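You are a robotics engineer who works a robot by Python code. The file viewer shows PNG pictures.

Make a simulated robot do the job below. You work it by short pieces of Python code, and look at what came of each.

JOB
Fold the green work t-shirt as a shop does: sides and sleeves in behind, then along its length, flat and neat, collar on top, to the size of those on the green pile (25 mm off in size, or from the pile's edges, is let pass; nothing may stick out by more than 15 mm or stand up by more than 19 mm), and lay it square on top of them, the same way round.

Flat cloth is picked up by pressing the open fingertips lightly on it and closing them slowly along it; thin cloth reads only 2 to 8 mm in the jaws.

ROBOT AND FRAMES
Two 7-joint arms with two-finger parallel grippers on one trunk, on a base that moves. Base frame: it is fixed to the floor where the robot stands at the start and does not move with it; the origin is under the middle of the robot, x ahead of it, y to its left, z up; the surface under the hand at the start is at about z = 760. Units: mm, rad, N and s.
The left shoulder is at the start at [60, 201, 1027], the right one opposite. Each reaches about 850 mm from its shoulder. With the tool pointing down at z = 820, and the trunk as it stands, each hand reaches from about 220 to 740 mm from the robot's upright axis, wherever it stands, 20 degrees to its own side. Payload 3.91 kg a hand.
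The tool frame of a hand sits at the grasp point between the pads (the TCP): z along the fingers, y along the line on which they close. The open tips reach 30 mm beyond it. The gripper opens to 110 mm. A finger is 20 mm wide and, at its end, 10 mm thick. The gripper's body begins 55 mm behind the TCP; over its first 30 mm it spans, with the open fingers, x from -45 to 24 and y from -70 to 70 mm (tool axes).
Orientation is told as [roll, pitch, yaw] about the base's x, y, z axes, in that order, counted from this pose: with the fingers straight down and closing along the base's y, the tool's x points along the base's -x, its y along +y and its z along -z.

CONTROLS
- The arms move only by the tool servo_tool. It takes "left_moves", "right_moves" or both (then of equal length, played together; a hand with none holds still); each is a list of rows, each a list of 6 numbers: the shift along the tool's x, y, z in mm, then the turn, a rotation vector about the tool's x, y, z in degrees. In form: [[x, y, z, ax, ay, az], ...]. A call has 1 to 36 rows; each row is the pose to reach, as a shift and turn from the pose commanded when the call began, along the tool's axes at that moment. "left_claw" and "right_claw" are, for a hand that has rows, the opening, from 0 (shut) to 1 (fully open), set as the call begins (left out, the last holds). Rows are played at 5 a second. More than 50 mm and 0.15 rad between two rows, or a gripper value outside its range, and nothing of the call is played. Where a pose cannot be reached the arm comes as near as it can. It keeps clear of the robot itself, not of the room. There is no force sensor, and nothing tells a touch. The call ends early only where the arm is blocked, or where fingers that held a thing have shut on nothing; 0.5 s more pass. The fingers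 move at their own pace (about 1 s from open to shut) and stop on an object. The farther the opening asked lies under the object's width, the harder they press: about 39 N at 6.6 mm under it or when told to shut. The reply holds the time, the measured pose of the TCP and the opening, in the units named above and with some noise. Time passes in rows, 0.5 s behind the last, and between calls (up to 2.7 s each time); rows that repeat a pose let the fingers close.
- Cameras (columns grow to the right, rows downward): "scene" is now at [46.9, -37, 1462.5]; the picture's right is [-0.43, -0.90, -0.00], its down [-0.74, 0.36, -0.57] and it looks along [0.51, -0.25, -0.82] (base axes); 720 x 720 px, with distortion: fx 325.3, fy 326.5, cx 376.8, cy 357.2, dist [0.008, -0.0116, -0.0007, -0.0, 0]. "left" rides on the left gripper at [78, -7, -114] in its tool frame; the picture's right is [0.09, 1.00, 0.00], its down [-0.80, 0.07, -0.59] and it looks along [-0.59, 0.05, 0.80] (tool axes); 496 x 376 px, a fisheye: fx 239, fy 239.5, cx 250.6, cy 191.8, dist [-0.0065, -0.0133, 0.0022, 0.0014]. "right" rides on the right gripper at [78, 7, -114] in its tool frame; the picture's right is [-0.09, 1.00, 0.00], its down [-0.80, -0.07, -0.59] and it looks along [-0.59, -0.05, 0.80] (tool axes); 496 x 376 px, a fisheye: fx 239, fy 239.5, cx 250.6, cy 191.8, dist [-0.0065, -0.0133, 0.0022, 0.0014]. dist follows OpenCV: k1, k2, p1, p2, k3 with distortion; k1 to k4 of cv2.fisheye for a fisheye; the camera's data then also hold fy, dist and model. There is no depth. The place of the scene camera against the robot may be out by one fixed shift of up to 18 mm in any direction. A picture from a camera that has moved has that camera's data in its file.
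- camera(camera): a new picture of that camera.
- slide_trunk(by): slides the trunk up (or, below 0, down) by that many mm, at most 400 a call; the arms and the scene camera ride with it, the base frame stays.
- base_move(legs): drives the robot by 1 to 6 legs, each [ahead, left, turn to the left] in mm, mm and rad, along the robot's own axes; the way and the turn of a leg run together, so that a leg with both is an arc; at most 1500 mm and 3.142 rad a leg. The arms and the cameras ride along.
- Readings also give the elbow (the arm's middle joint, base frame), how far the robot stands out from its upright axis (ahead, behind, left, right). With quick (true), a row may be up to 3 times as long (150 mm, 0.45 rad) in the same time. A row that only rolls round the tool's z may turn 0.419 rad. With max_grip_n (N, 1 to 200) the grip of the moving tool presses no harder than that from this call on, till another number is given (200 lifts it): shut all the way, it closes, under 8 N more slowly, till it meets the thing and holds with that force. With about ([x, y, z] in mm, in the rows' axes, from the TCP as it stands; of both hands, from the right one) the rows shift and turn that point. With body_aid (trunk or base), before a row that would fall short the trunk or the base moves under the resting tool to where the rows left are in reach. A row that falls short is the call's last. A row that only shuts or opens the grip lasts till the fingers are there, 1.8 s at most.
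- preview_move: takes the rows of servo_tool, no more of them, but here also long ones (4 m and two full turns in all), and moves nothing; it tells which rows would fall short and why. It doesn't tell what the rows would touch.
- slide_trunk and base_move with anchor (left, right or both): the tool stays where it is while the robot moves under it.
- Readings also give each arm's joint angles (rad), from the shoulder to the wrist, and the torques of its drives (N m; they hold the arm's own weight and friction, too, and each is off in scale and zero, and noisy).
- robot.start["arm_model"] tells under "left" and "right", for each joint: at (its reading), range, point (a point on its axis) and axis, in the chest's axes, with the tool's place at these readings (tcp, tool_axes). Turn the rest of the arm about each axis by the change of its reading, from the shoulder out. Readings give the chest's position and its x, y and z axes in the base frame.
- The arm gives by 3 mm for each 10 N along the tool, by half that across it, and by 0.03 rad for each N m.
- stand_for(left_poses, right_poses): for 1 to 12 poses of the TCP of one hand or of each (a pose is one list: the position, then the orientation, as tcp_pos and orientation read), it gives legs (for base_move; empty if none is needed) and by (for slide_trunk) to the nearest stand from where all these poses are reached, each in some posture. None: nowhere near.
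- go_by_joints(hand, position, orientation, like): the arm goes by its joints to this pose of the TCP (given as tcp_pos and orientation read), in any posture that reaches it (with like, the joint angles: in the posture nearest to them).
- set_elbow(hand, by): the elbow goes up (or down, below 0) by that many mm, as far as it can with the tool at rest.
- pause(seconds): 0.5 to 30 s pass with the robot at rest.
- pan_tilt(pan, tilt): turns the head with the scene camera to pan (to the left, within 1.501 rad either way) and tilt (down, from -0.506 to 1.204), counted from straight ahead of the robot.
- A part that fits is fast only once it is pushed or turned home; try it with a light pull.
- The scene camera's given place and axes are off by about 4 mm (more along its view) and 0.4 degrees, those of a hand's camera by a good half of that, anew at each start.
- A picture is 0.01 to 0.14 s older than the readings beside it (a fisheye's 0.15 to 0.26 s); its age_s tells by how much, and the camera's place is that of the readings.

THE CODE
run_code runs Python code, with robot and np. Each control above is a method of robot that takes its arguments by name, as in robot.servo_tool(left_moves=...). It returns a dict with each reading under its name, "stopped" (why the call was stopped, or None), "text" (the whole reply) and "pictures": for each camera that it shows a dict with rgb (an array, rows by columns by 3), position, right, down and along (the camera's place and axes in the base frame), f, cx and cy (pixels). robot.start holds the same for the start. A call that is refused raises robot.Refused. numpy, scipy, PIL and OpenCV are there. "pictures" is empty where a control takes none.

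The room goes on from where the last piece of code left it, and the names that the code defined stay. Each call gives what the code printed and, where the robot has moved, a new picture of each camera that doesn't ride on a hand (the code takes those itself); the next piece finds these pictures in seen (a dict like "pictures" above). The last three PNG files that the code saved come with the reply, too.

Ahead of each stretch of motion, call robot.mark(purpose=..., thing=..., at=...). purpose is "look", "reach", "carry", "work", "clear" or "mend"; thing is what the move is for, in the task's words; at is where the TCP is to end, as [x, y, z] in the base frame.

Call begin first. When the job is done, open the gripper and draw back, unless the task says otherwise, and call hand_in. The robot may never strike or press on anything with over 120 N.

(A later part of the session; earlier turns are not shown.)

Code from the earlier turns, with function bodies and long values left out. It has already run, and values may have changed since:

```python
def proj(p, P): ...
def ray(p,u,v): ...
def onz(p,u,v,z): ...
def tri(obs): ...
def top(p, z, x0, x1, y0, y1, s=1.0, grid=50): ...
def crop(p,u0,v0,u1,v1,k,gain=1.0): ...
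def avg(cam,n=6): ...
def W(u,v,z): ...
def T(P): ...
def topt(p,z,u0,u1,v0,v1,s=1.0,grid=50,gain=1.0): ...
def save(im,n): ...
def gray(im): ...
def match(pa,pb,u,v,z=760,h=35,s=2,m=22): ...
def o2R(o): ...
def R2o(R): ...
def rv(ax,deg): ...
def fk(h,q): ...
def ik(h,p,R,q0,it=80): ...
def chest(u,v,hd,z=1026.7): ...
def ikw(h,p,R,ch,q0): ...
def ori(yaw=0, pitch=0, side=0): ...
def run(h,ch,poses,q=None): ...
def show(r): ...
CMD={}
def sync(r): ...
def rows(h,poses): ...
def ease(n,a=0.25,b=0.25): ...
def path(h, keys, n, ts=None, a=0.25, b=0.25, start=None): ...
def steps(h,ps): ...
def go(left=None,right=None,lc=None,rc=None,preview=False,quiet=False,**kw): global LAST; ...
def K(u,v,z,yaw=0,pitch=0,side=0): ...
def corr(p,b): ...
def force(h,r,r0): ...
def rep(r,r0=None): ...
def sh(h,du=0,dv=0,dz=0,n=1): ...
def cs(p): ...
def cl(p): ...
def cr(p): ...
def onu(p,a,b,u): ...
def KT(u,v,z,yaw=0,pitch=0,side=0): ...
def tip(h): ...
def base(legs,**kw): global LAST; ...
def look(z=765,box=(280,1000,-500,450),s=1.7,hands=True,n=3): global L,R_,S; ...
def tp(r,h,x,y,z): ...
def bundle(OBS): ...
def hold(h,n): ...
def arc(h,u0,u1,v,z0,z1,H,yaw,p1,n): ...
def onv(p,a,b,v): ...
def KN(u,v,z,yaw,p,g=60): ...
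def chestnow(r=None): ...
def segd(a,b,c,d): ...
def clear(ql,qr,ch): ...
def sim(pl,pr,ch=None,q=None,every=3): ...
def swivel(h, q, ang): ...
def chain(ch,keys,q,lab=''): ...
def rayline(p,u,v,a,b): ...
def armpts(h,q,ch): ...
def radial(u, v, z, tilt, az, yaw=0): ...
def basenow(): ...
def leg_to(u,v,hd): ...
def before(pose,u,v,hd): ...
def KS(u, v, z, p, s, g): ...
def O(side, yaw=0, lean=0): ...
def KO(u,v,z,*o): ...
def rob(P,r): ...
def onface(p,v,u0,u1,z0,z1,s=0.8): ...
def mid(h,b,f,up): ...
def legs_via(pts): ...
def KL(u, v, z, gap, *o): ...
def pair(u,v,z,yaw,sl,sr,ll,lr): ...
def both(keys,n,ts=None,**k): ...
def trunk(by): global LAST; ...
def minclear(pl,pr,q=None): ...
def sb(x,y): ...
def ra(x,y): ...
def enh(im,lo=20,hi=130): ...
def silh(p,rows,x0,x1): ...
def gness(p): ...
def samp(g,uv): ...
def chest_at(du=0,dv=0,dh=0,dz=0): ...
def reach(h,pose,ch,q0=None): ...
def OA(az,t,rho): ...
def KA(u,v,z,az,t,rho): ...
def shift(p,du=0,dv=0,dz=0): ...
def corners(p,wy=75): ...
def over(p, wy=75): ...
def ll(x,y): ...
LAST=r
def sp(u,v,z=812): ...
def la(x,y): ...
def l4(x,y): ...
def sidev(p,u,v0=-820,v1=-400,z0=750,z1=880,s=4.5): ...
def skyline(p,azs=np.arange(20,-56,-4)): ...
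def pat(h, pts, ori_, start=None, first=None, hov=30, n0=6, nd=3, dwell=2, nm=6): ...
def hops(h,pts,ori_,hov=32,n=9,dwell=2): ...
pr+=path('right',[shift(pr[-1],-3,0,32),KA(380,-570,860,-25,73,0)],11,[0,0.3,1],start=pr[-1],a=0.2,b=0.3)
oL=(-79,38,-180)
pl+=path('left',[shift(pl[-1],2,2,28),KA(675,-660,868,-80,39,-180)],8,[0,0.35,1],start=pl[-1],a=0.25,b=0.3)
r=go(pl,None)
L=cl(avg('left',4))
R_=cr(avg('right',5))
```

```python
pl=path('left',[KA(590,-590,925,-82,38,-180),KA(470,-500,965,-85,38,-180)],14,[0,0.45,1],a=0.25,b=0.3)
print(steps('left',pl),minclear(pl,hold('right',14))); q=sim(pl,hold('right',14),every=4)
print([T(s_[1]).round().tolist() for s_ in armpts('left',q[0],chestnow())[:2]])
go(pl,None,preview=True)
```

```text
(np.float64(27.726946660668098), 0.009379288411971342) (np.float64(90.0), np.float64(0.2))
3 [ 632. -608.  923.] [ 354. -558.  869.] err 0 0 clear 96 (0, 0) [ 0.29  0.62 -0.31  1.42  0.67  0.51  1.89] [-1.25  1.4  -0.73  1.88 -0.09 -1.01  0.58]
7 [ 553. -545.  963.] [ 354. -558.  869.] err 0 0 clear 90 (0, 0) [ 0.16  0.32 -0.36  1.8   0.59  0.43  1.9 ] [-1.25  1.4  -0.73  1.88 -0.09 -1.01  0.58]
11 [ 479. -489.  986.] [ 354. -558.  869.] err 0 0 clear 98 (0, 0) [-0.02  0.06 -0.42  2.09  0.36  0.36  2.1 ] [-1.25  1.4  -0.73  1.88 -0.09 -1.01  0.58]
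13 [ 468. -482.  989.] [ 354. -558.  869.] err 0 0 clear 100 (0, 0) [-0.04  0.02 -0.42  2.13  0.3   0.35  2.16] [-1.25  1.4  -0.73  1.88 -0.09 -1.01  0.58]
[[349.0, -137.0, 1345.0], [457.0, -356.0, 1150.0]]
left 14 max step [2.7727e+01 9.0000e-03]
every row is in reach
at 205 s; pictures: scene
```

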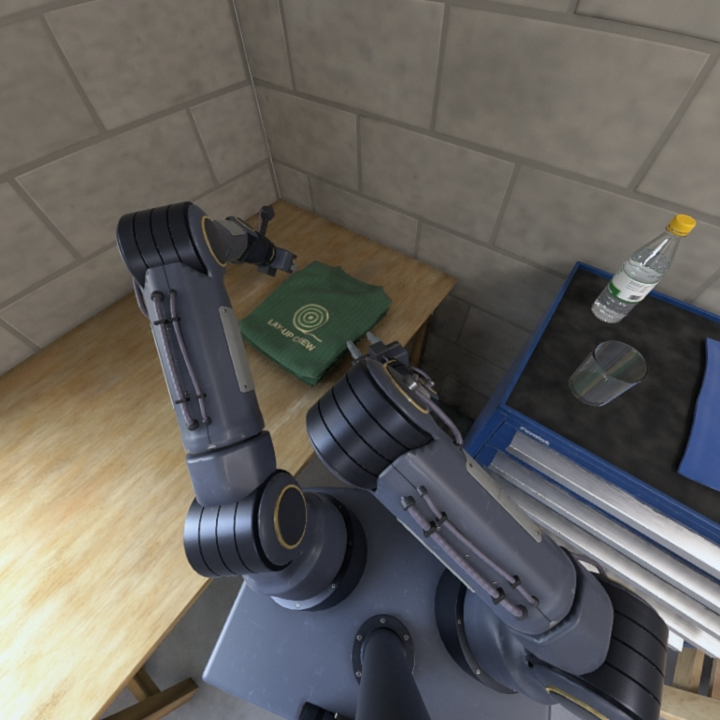

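```python
print(T(CMD['left'][0]).round(),T(np.array(LAST['left_tcp_pos'])).round())
pl=path('left',[KA(590,-590,925,-82,38,-180),KA(470,-480,965,-85,38,-180)],14,[0,0.45,1],a=0.25,b=0.3)
print(minclear(pl,hold('right',14)))
robot.mark(purpose='clear',thing='green work t-shirt',at=pl[-1][0].round().tolist())
r=go(pl,None,1.0,None); rep(r)
S=cs(avg('scene',4));L=cl(avg('left',5));R_=cr(avg('right',4))
save(topt(L,812,360,750,-830,-400,3.5,gain=1.5),'b.png')
save(enh(crop(L,0,0,496,260,3.5,1.0),10,150),'a.png')
print(T(L['position']))
```

```text
[ 672. -641.  891.] [ 672. -641.  891.]
(np.float64(90.0), np.float64(0.2))
left uvz [ 468.2 -461.   987.8] z-axis [ 0.057 -0.617 -0.785] y-axis [-0.996 -0.09  -0.002] gap 110.0 q [0.04, -0.035, -0.387, 2.178, 0.335, 0.358, 2.084]
right uvz [ 353.9 -557.8  868.9] z-axis [ 0.866 -0.403 -0.295] y-axis [ 0.421  0.907 -0.004] gap 41.9 q [-1.258, 1.403, -0.73, 1.885, -0.096, -1.002, 0.574]
base [  25.5 -173.1    0. ] hd -72.07 chest z 1028.0 t 208.1 stopped None
left meas-cmd [-0.2  0.6 -0.8] cmd [ 468.4 -461.6  988.6] gap 110.0 tq [1.11, -5.74, 1.73, -4.67, 0.42, -0.48, -0.06] F 
right meas-cmd [-0.1  0.1  0.1] cmd [ 354.  -557.9  868.8] gap 41.9 tq [-2.76, -17.05, -3.27, -1.9, 0.53, -0.84, 0.0] F 
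[ 470.88276302 -447.08124346 1126.52652664]
at 208 s; pictures: scene, b.png, a.png
```

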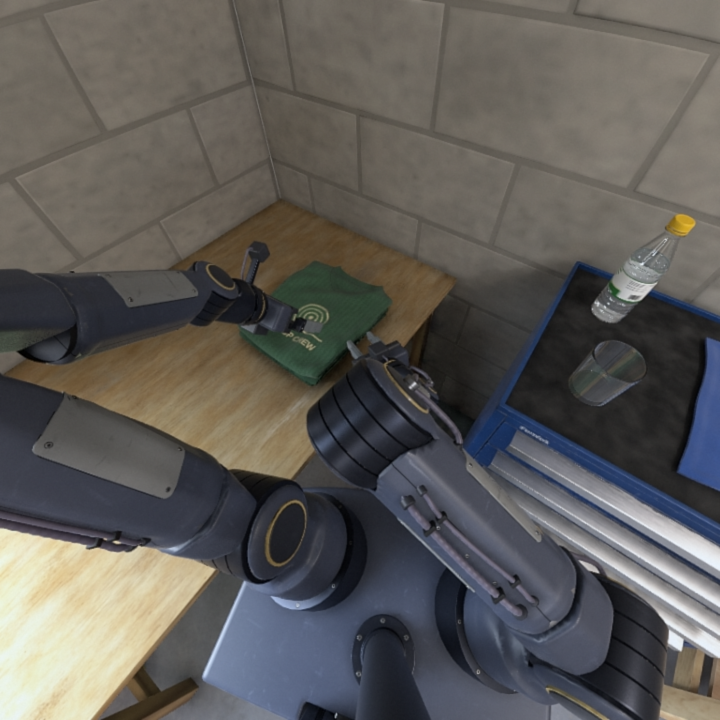

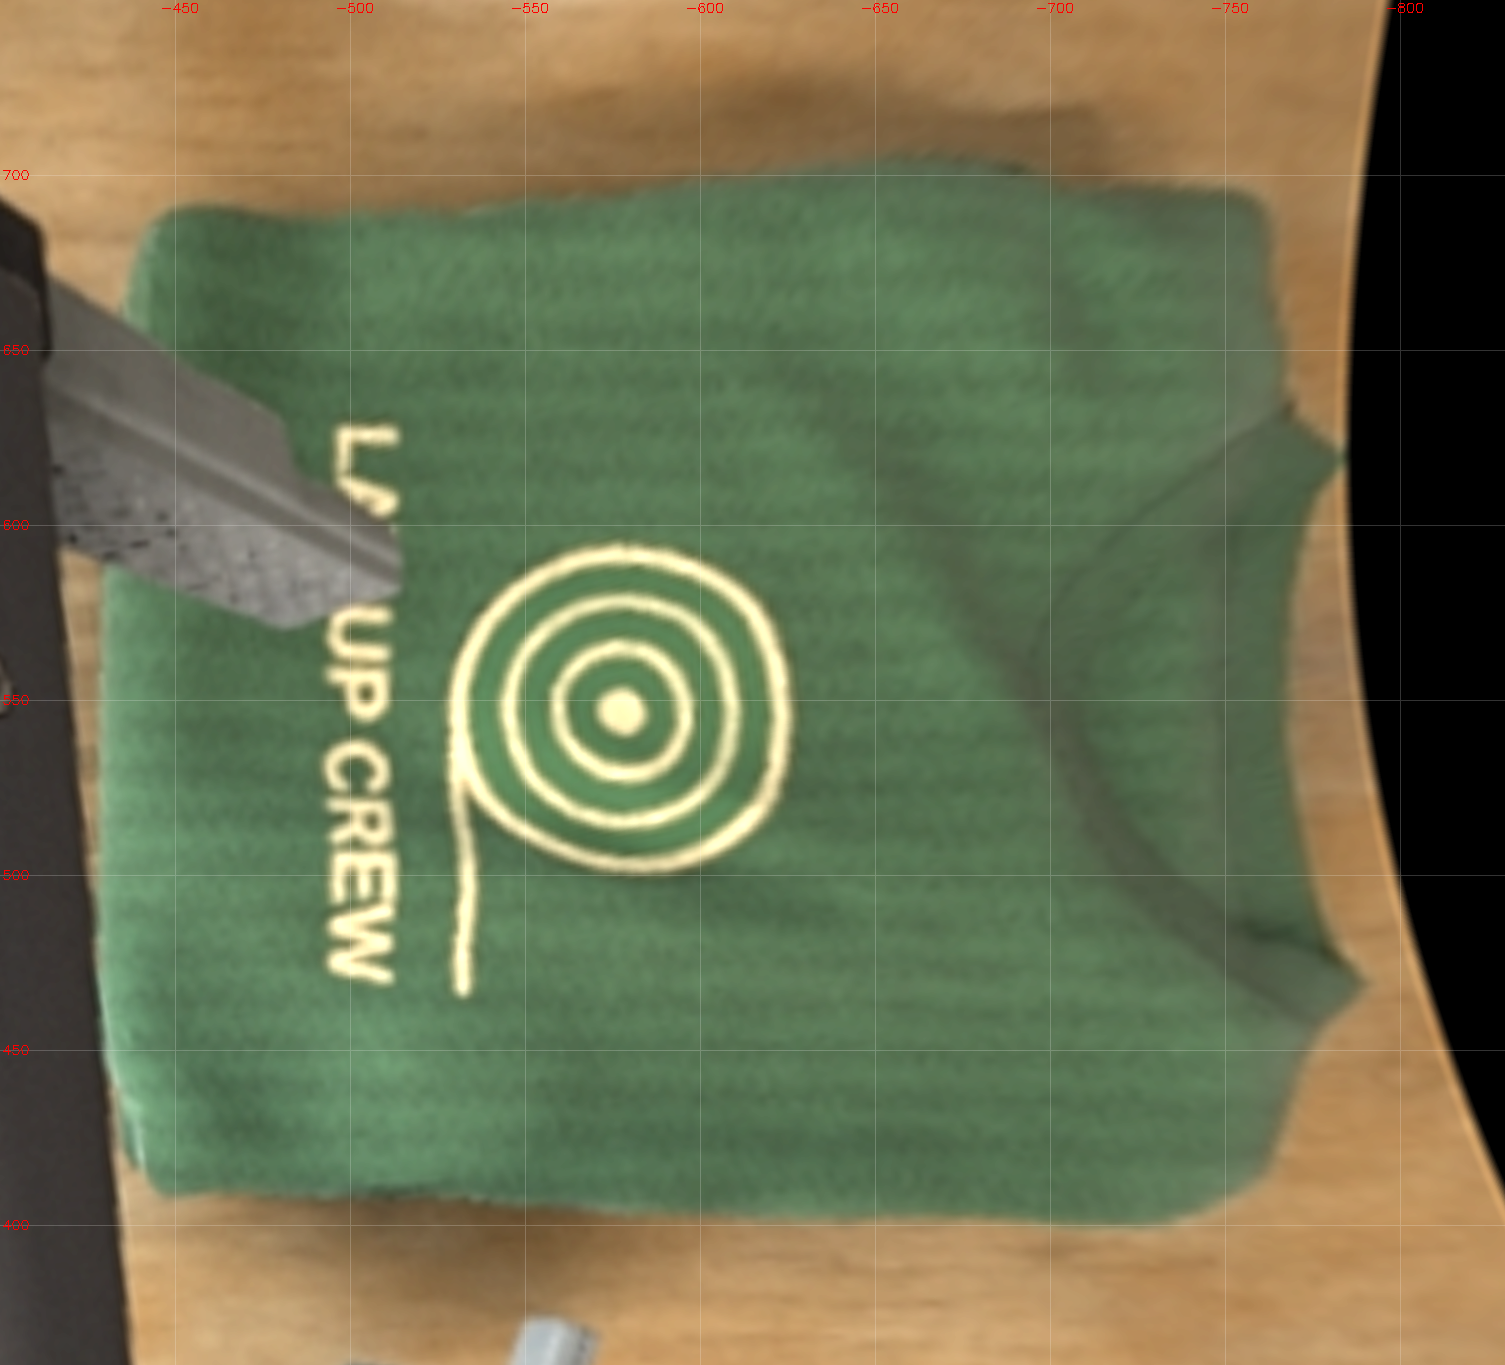

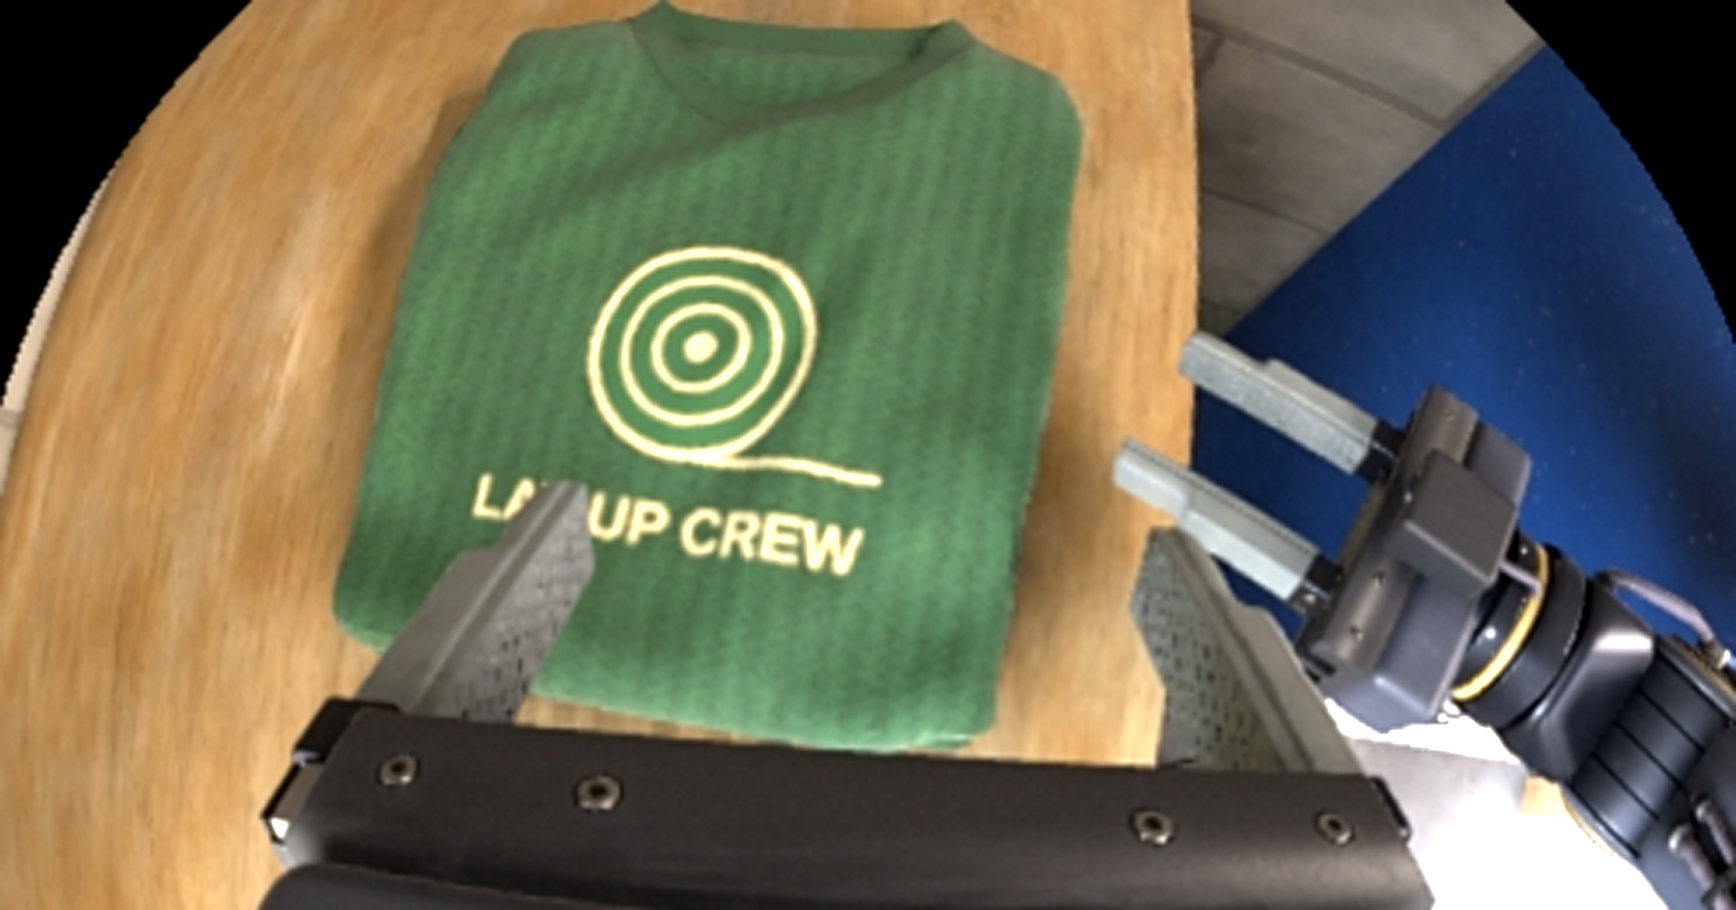

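```python
def lp(u,v,z=812): return (L,*proj(L,W(u,v,z)))
for n,a,b in (('far tip',sp(618,-789,818),lp(619,-785)),('near tip',sp(466,-794,818),lp(469,-791)),('logo',sp(552,-582,818),lp(546.5,-578))):
    X,e=tri([a,b]); print(n,T(X).round(),np.round(e,1))
skyline(R_,np.arange(16,-54,-4))
save(topt(S,810,360,750,-830,-400,3.5,gain=1.5),'c.png')
```

```text
far tip [ 623. -793.  808.] [3.3 3.3]
near tip [ 470. -798.  809.] [2.8 2.8]
logo [ 541. -571.  833.] [2. 2.]
16 (425,-443) 823 | (480,-428) 821
12 (425,-457) 826 | (480,-446) 825 | (560,-429) 824
8 (425,-471) 826 | (480,-463) 825 | (560,-452) 823 | (690,-434) 820
4 (425,-484) 828 | (480,-481) 828 | (560,-475) 827 | (690,-466) 826
0 (425,-498) 821 | (480,-498) 819 | (560,-498) 815 | (690,-498) 809
-4 (425,-511) 831 | (480,-515) 831 | (560,-520) 831 | (690,-529) 832
-8 (425,-524) 831 | (480,-532) 831 | (560,-543) 831 | (690,-561) 832
-12 (425,-538) 831 | (480,-549) 831 | (560,-566) 832 | (690,-594) 833
-16 (425,-552) 857 | (480,-568) 865 | (560,-590) 877 | (690,-628) 896
-20 (425,-566) 830 | (480,-586) 830 | (560,-615) 831 | (690,-663) 831
-24 (425,-582) 829 | (480,-606) 829 | (560,-642) 829 | (690,-700) 829
-28 (425,-598) 828 | (480,-627) 828 | (560,-670) 827 | (690,-739) 827
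-32 (425,-616) 827 | (480,-650) 826 | (560,-700) 825 | (690,-781) 823
-36 (425,-635) 827 | (480,-675) 826 | (560,-733) 825
-40 (425,-656) 826 | (480,-702) 825 | (560,-769) 824
-44 (425,-680) 825 | (480,-733) 823
-48 (425,-707) 821 | (480,-768) 819
-52 (425,-739) 818
at 208 s; pictures: c.png
```

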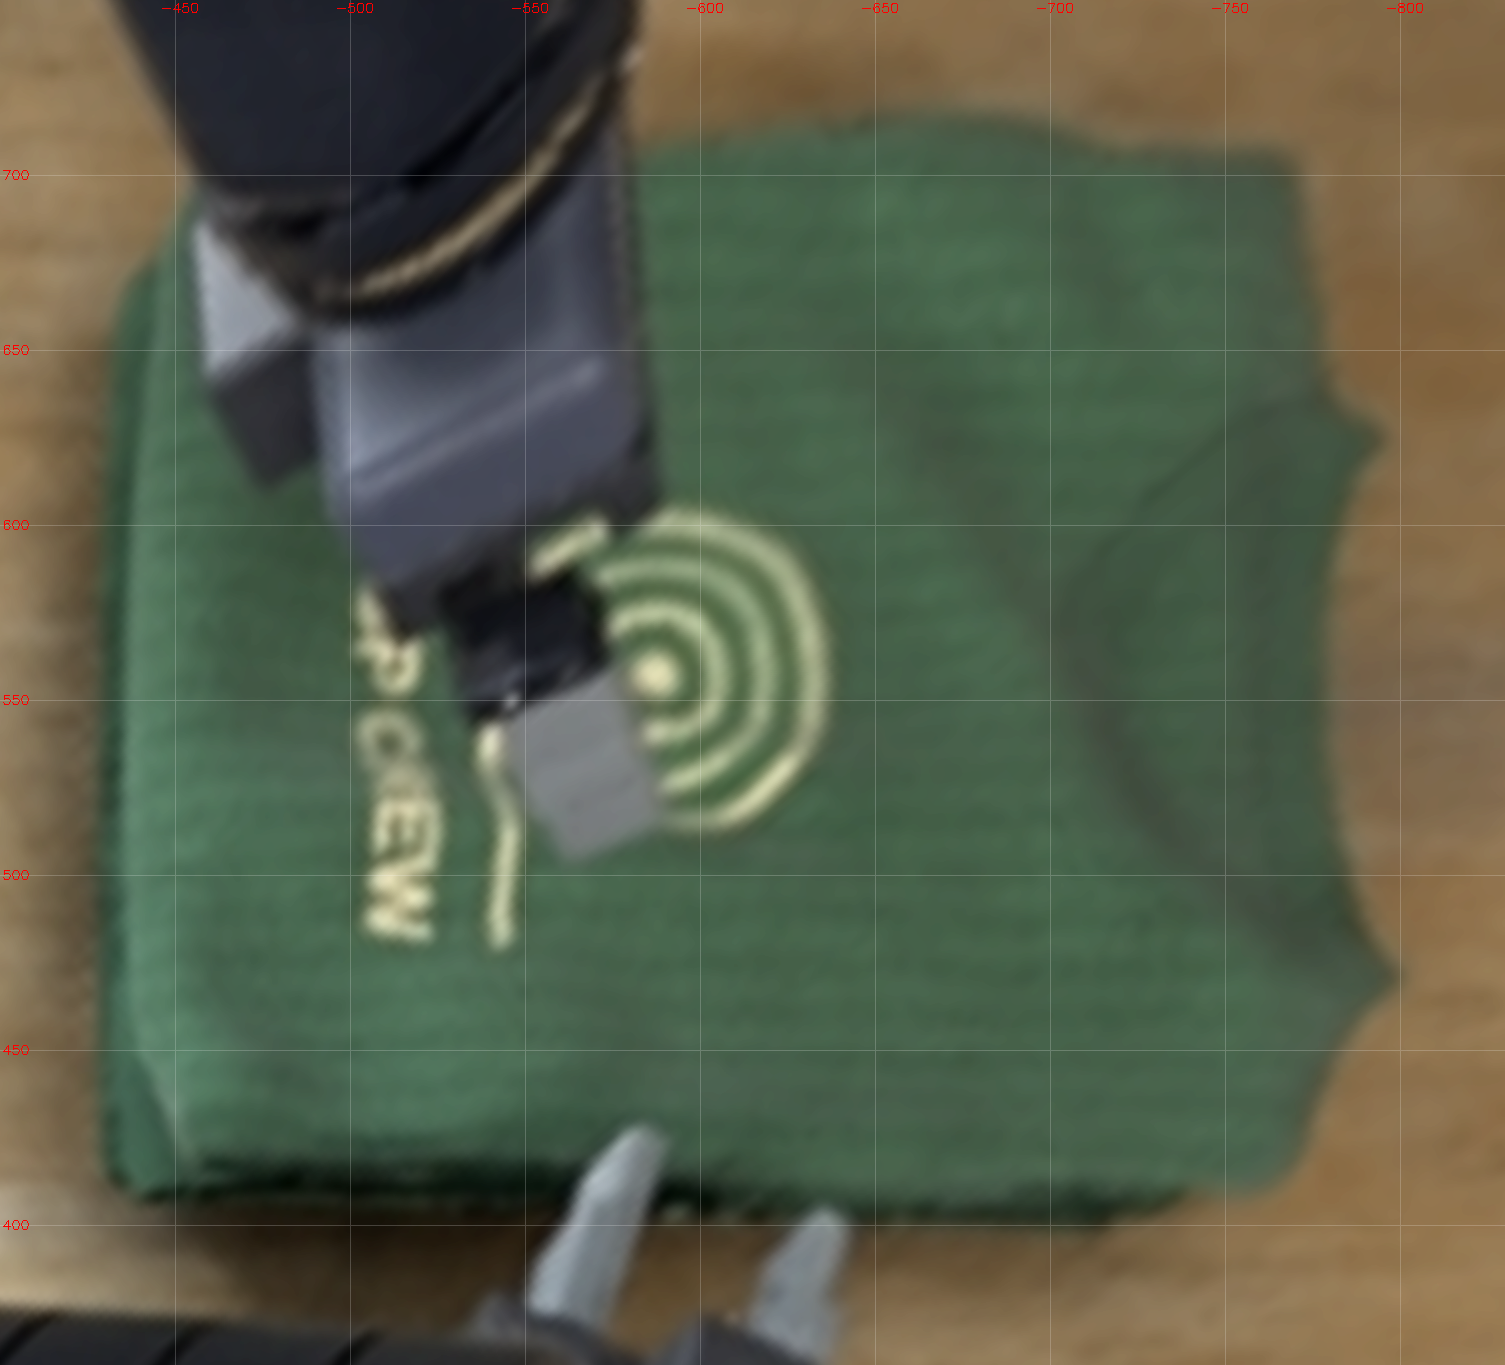

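```python
pr=path('right',[KA(360,-560,960,-25,66,0)],7,a=0.3,b=0.35)
pl=path('left',[KA(520,-390,990,-80,38,-180)],7,a=0.3,b=0.35)
c=minclear(pl,pr); q=sim(pl,pr,every=7); pts=[T(s_[1]).round().tolist() for s_ in armpts('right',q[1],chestnow())[:2]]
print(c,pts,steps('left',pl),steps('right',pr))
assert c[0]>40 and c[1]<1 and min(p[0] for p in pts)>110
robot.mark(purpose='clear',thing='green work t-shirt',at=pr[-1][0].round().tolist())
r=go(pl,pr,1.0,1.0)
L=cl(avg('left',3));R_=cr(avg('right',3))
save(np.hstack([enh(crop(L,0,0,496,260,2,1.0),10,150),np.flipud(np.fliplr(enh(crop(R_,0,0,496,260,2,1.0),10,150)))]),'a.png')
```

```text
6 [ 517. -372. 1014.] [ 335. -548.  972.] err 0 0 clear 174 (3, 3) [ 0.15 -0.24 -0.52  2.15  0.25  0.56  2.  ] [-1.34  1.02 -0.8   1.97 -0.42 -0.66  0.68]
(np.float64(106.0), np.float64(0.1)) [[66.0, -291.0, 1292.0], [165.0, -469.0, 1056.0]] (np.float64(22.22724996869745), 0.018469092613696284) (np.float64(22.34008586039327), 0.025856729659175227)
Traceback (most recent call last):
  File "code114", line 5, in <module>
    assert c[0]>40 and c[1]<1 and min(p[0] for p in pts)>110
           ^^^^^^^^^^^^^^^^^^^^^^^^^^^^^^^^^^^^^^^^^^^^^^^^^
AssertionError
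at 208 s; pictures: none, as the robot has not moved
```

```python
robot.mark(purpose='clear',thing='green work t-shirt',at=pr[-1][0].round().tolist())
r=go(pl,pr,1.0,1.0)
L=cl(avg('left',3));R_=cr(avg('right',3))
save(np.hstack([enh(crop(L,0,0,496,260,2,1.0),10,150),np.flipud(np.fliplr(enh(crop(R_,0,0,496,260,2,1.0),10,150)))]).copy(),'a.png')
```

```text
left uvz [ 516.9 -370.8 1013.2] z-axis [ 0.108 -0.608 -0.787] y-axis [-0.985 -0.17  -0.004] gap 110.0 q [0.168, -0.241, -0.52, 2.157, 0.269, 0.567, 1.976]
right uvz [ 335.1 -548.5  972. ] z-axis [ 0.83  -0.386 -0.404] y-axis [ 0.421  0.907 -0.002] gap 110.0 q [-1.349, 1.018, -0.799, 1.976, -0.419, -0.661, 0.675]
base [  25.5 -173.1    0. ] hd -72.07 chest z 1027.5 t 210.1 stopped None
at 210 s; pictures: scene, a.png
```

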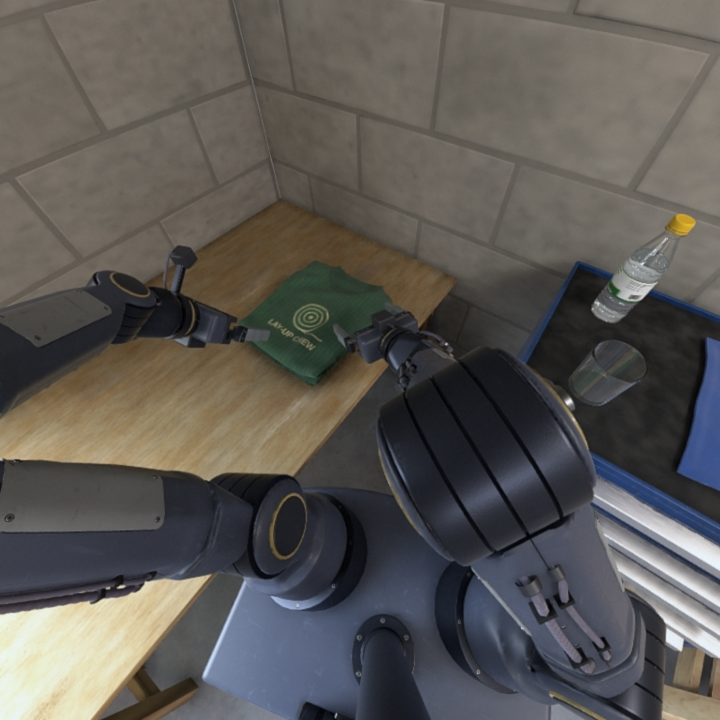

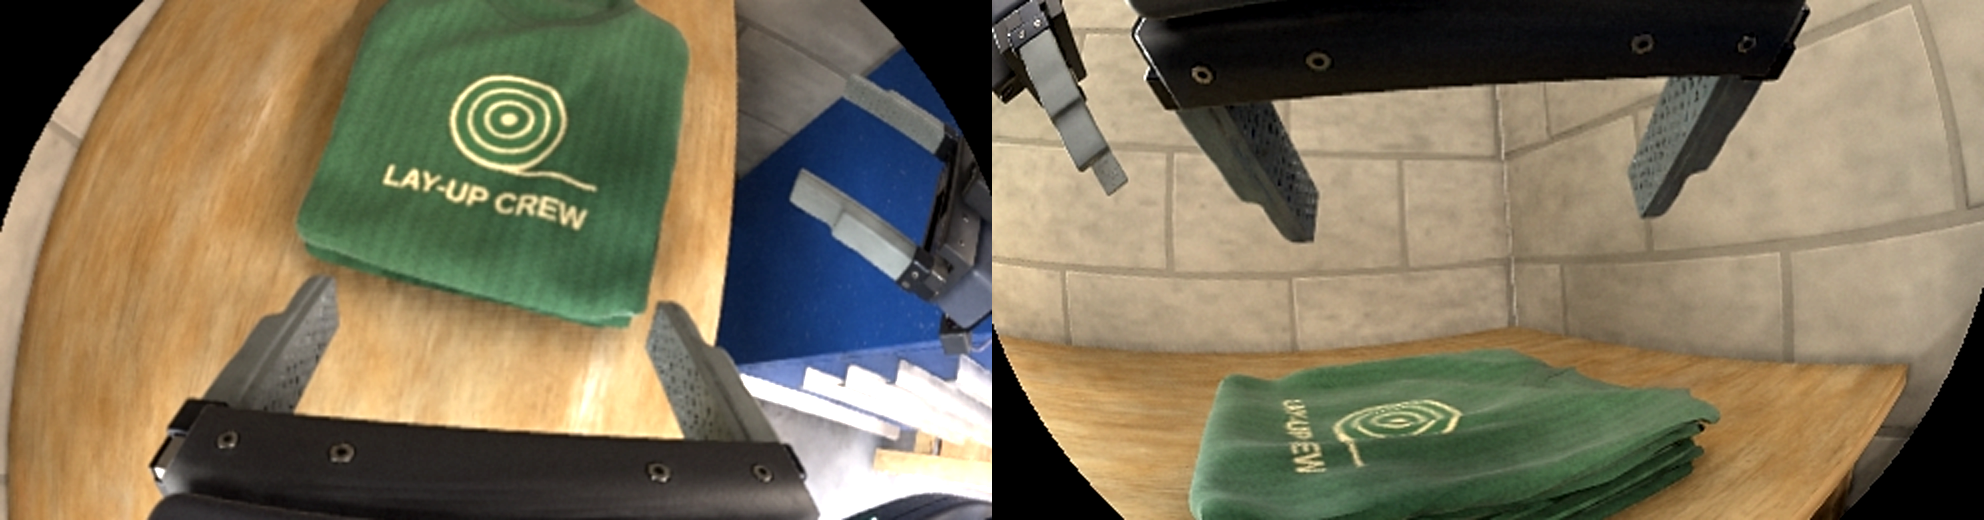

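Request:
hand_in()

```text
Handed in.
```

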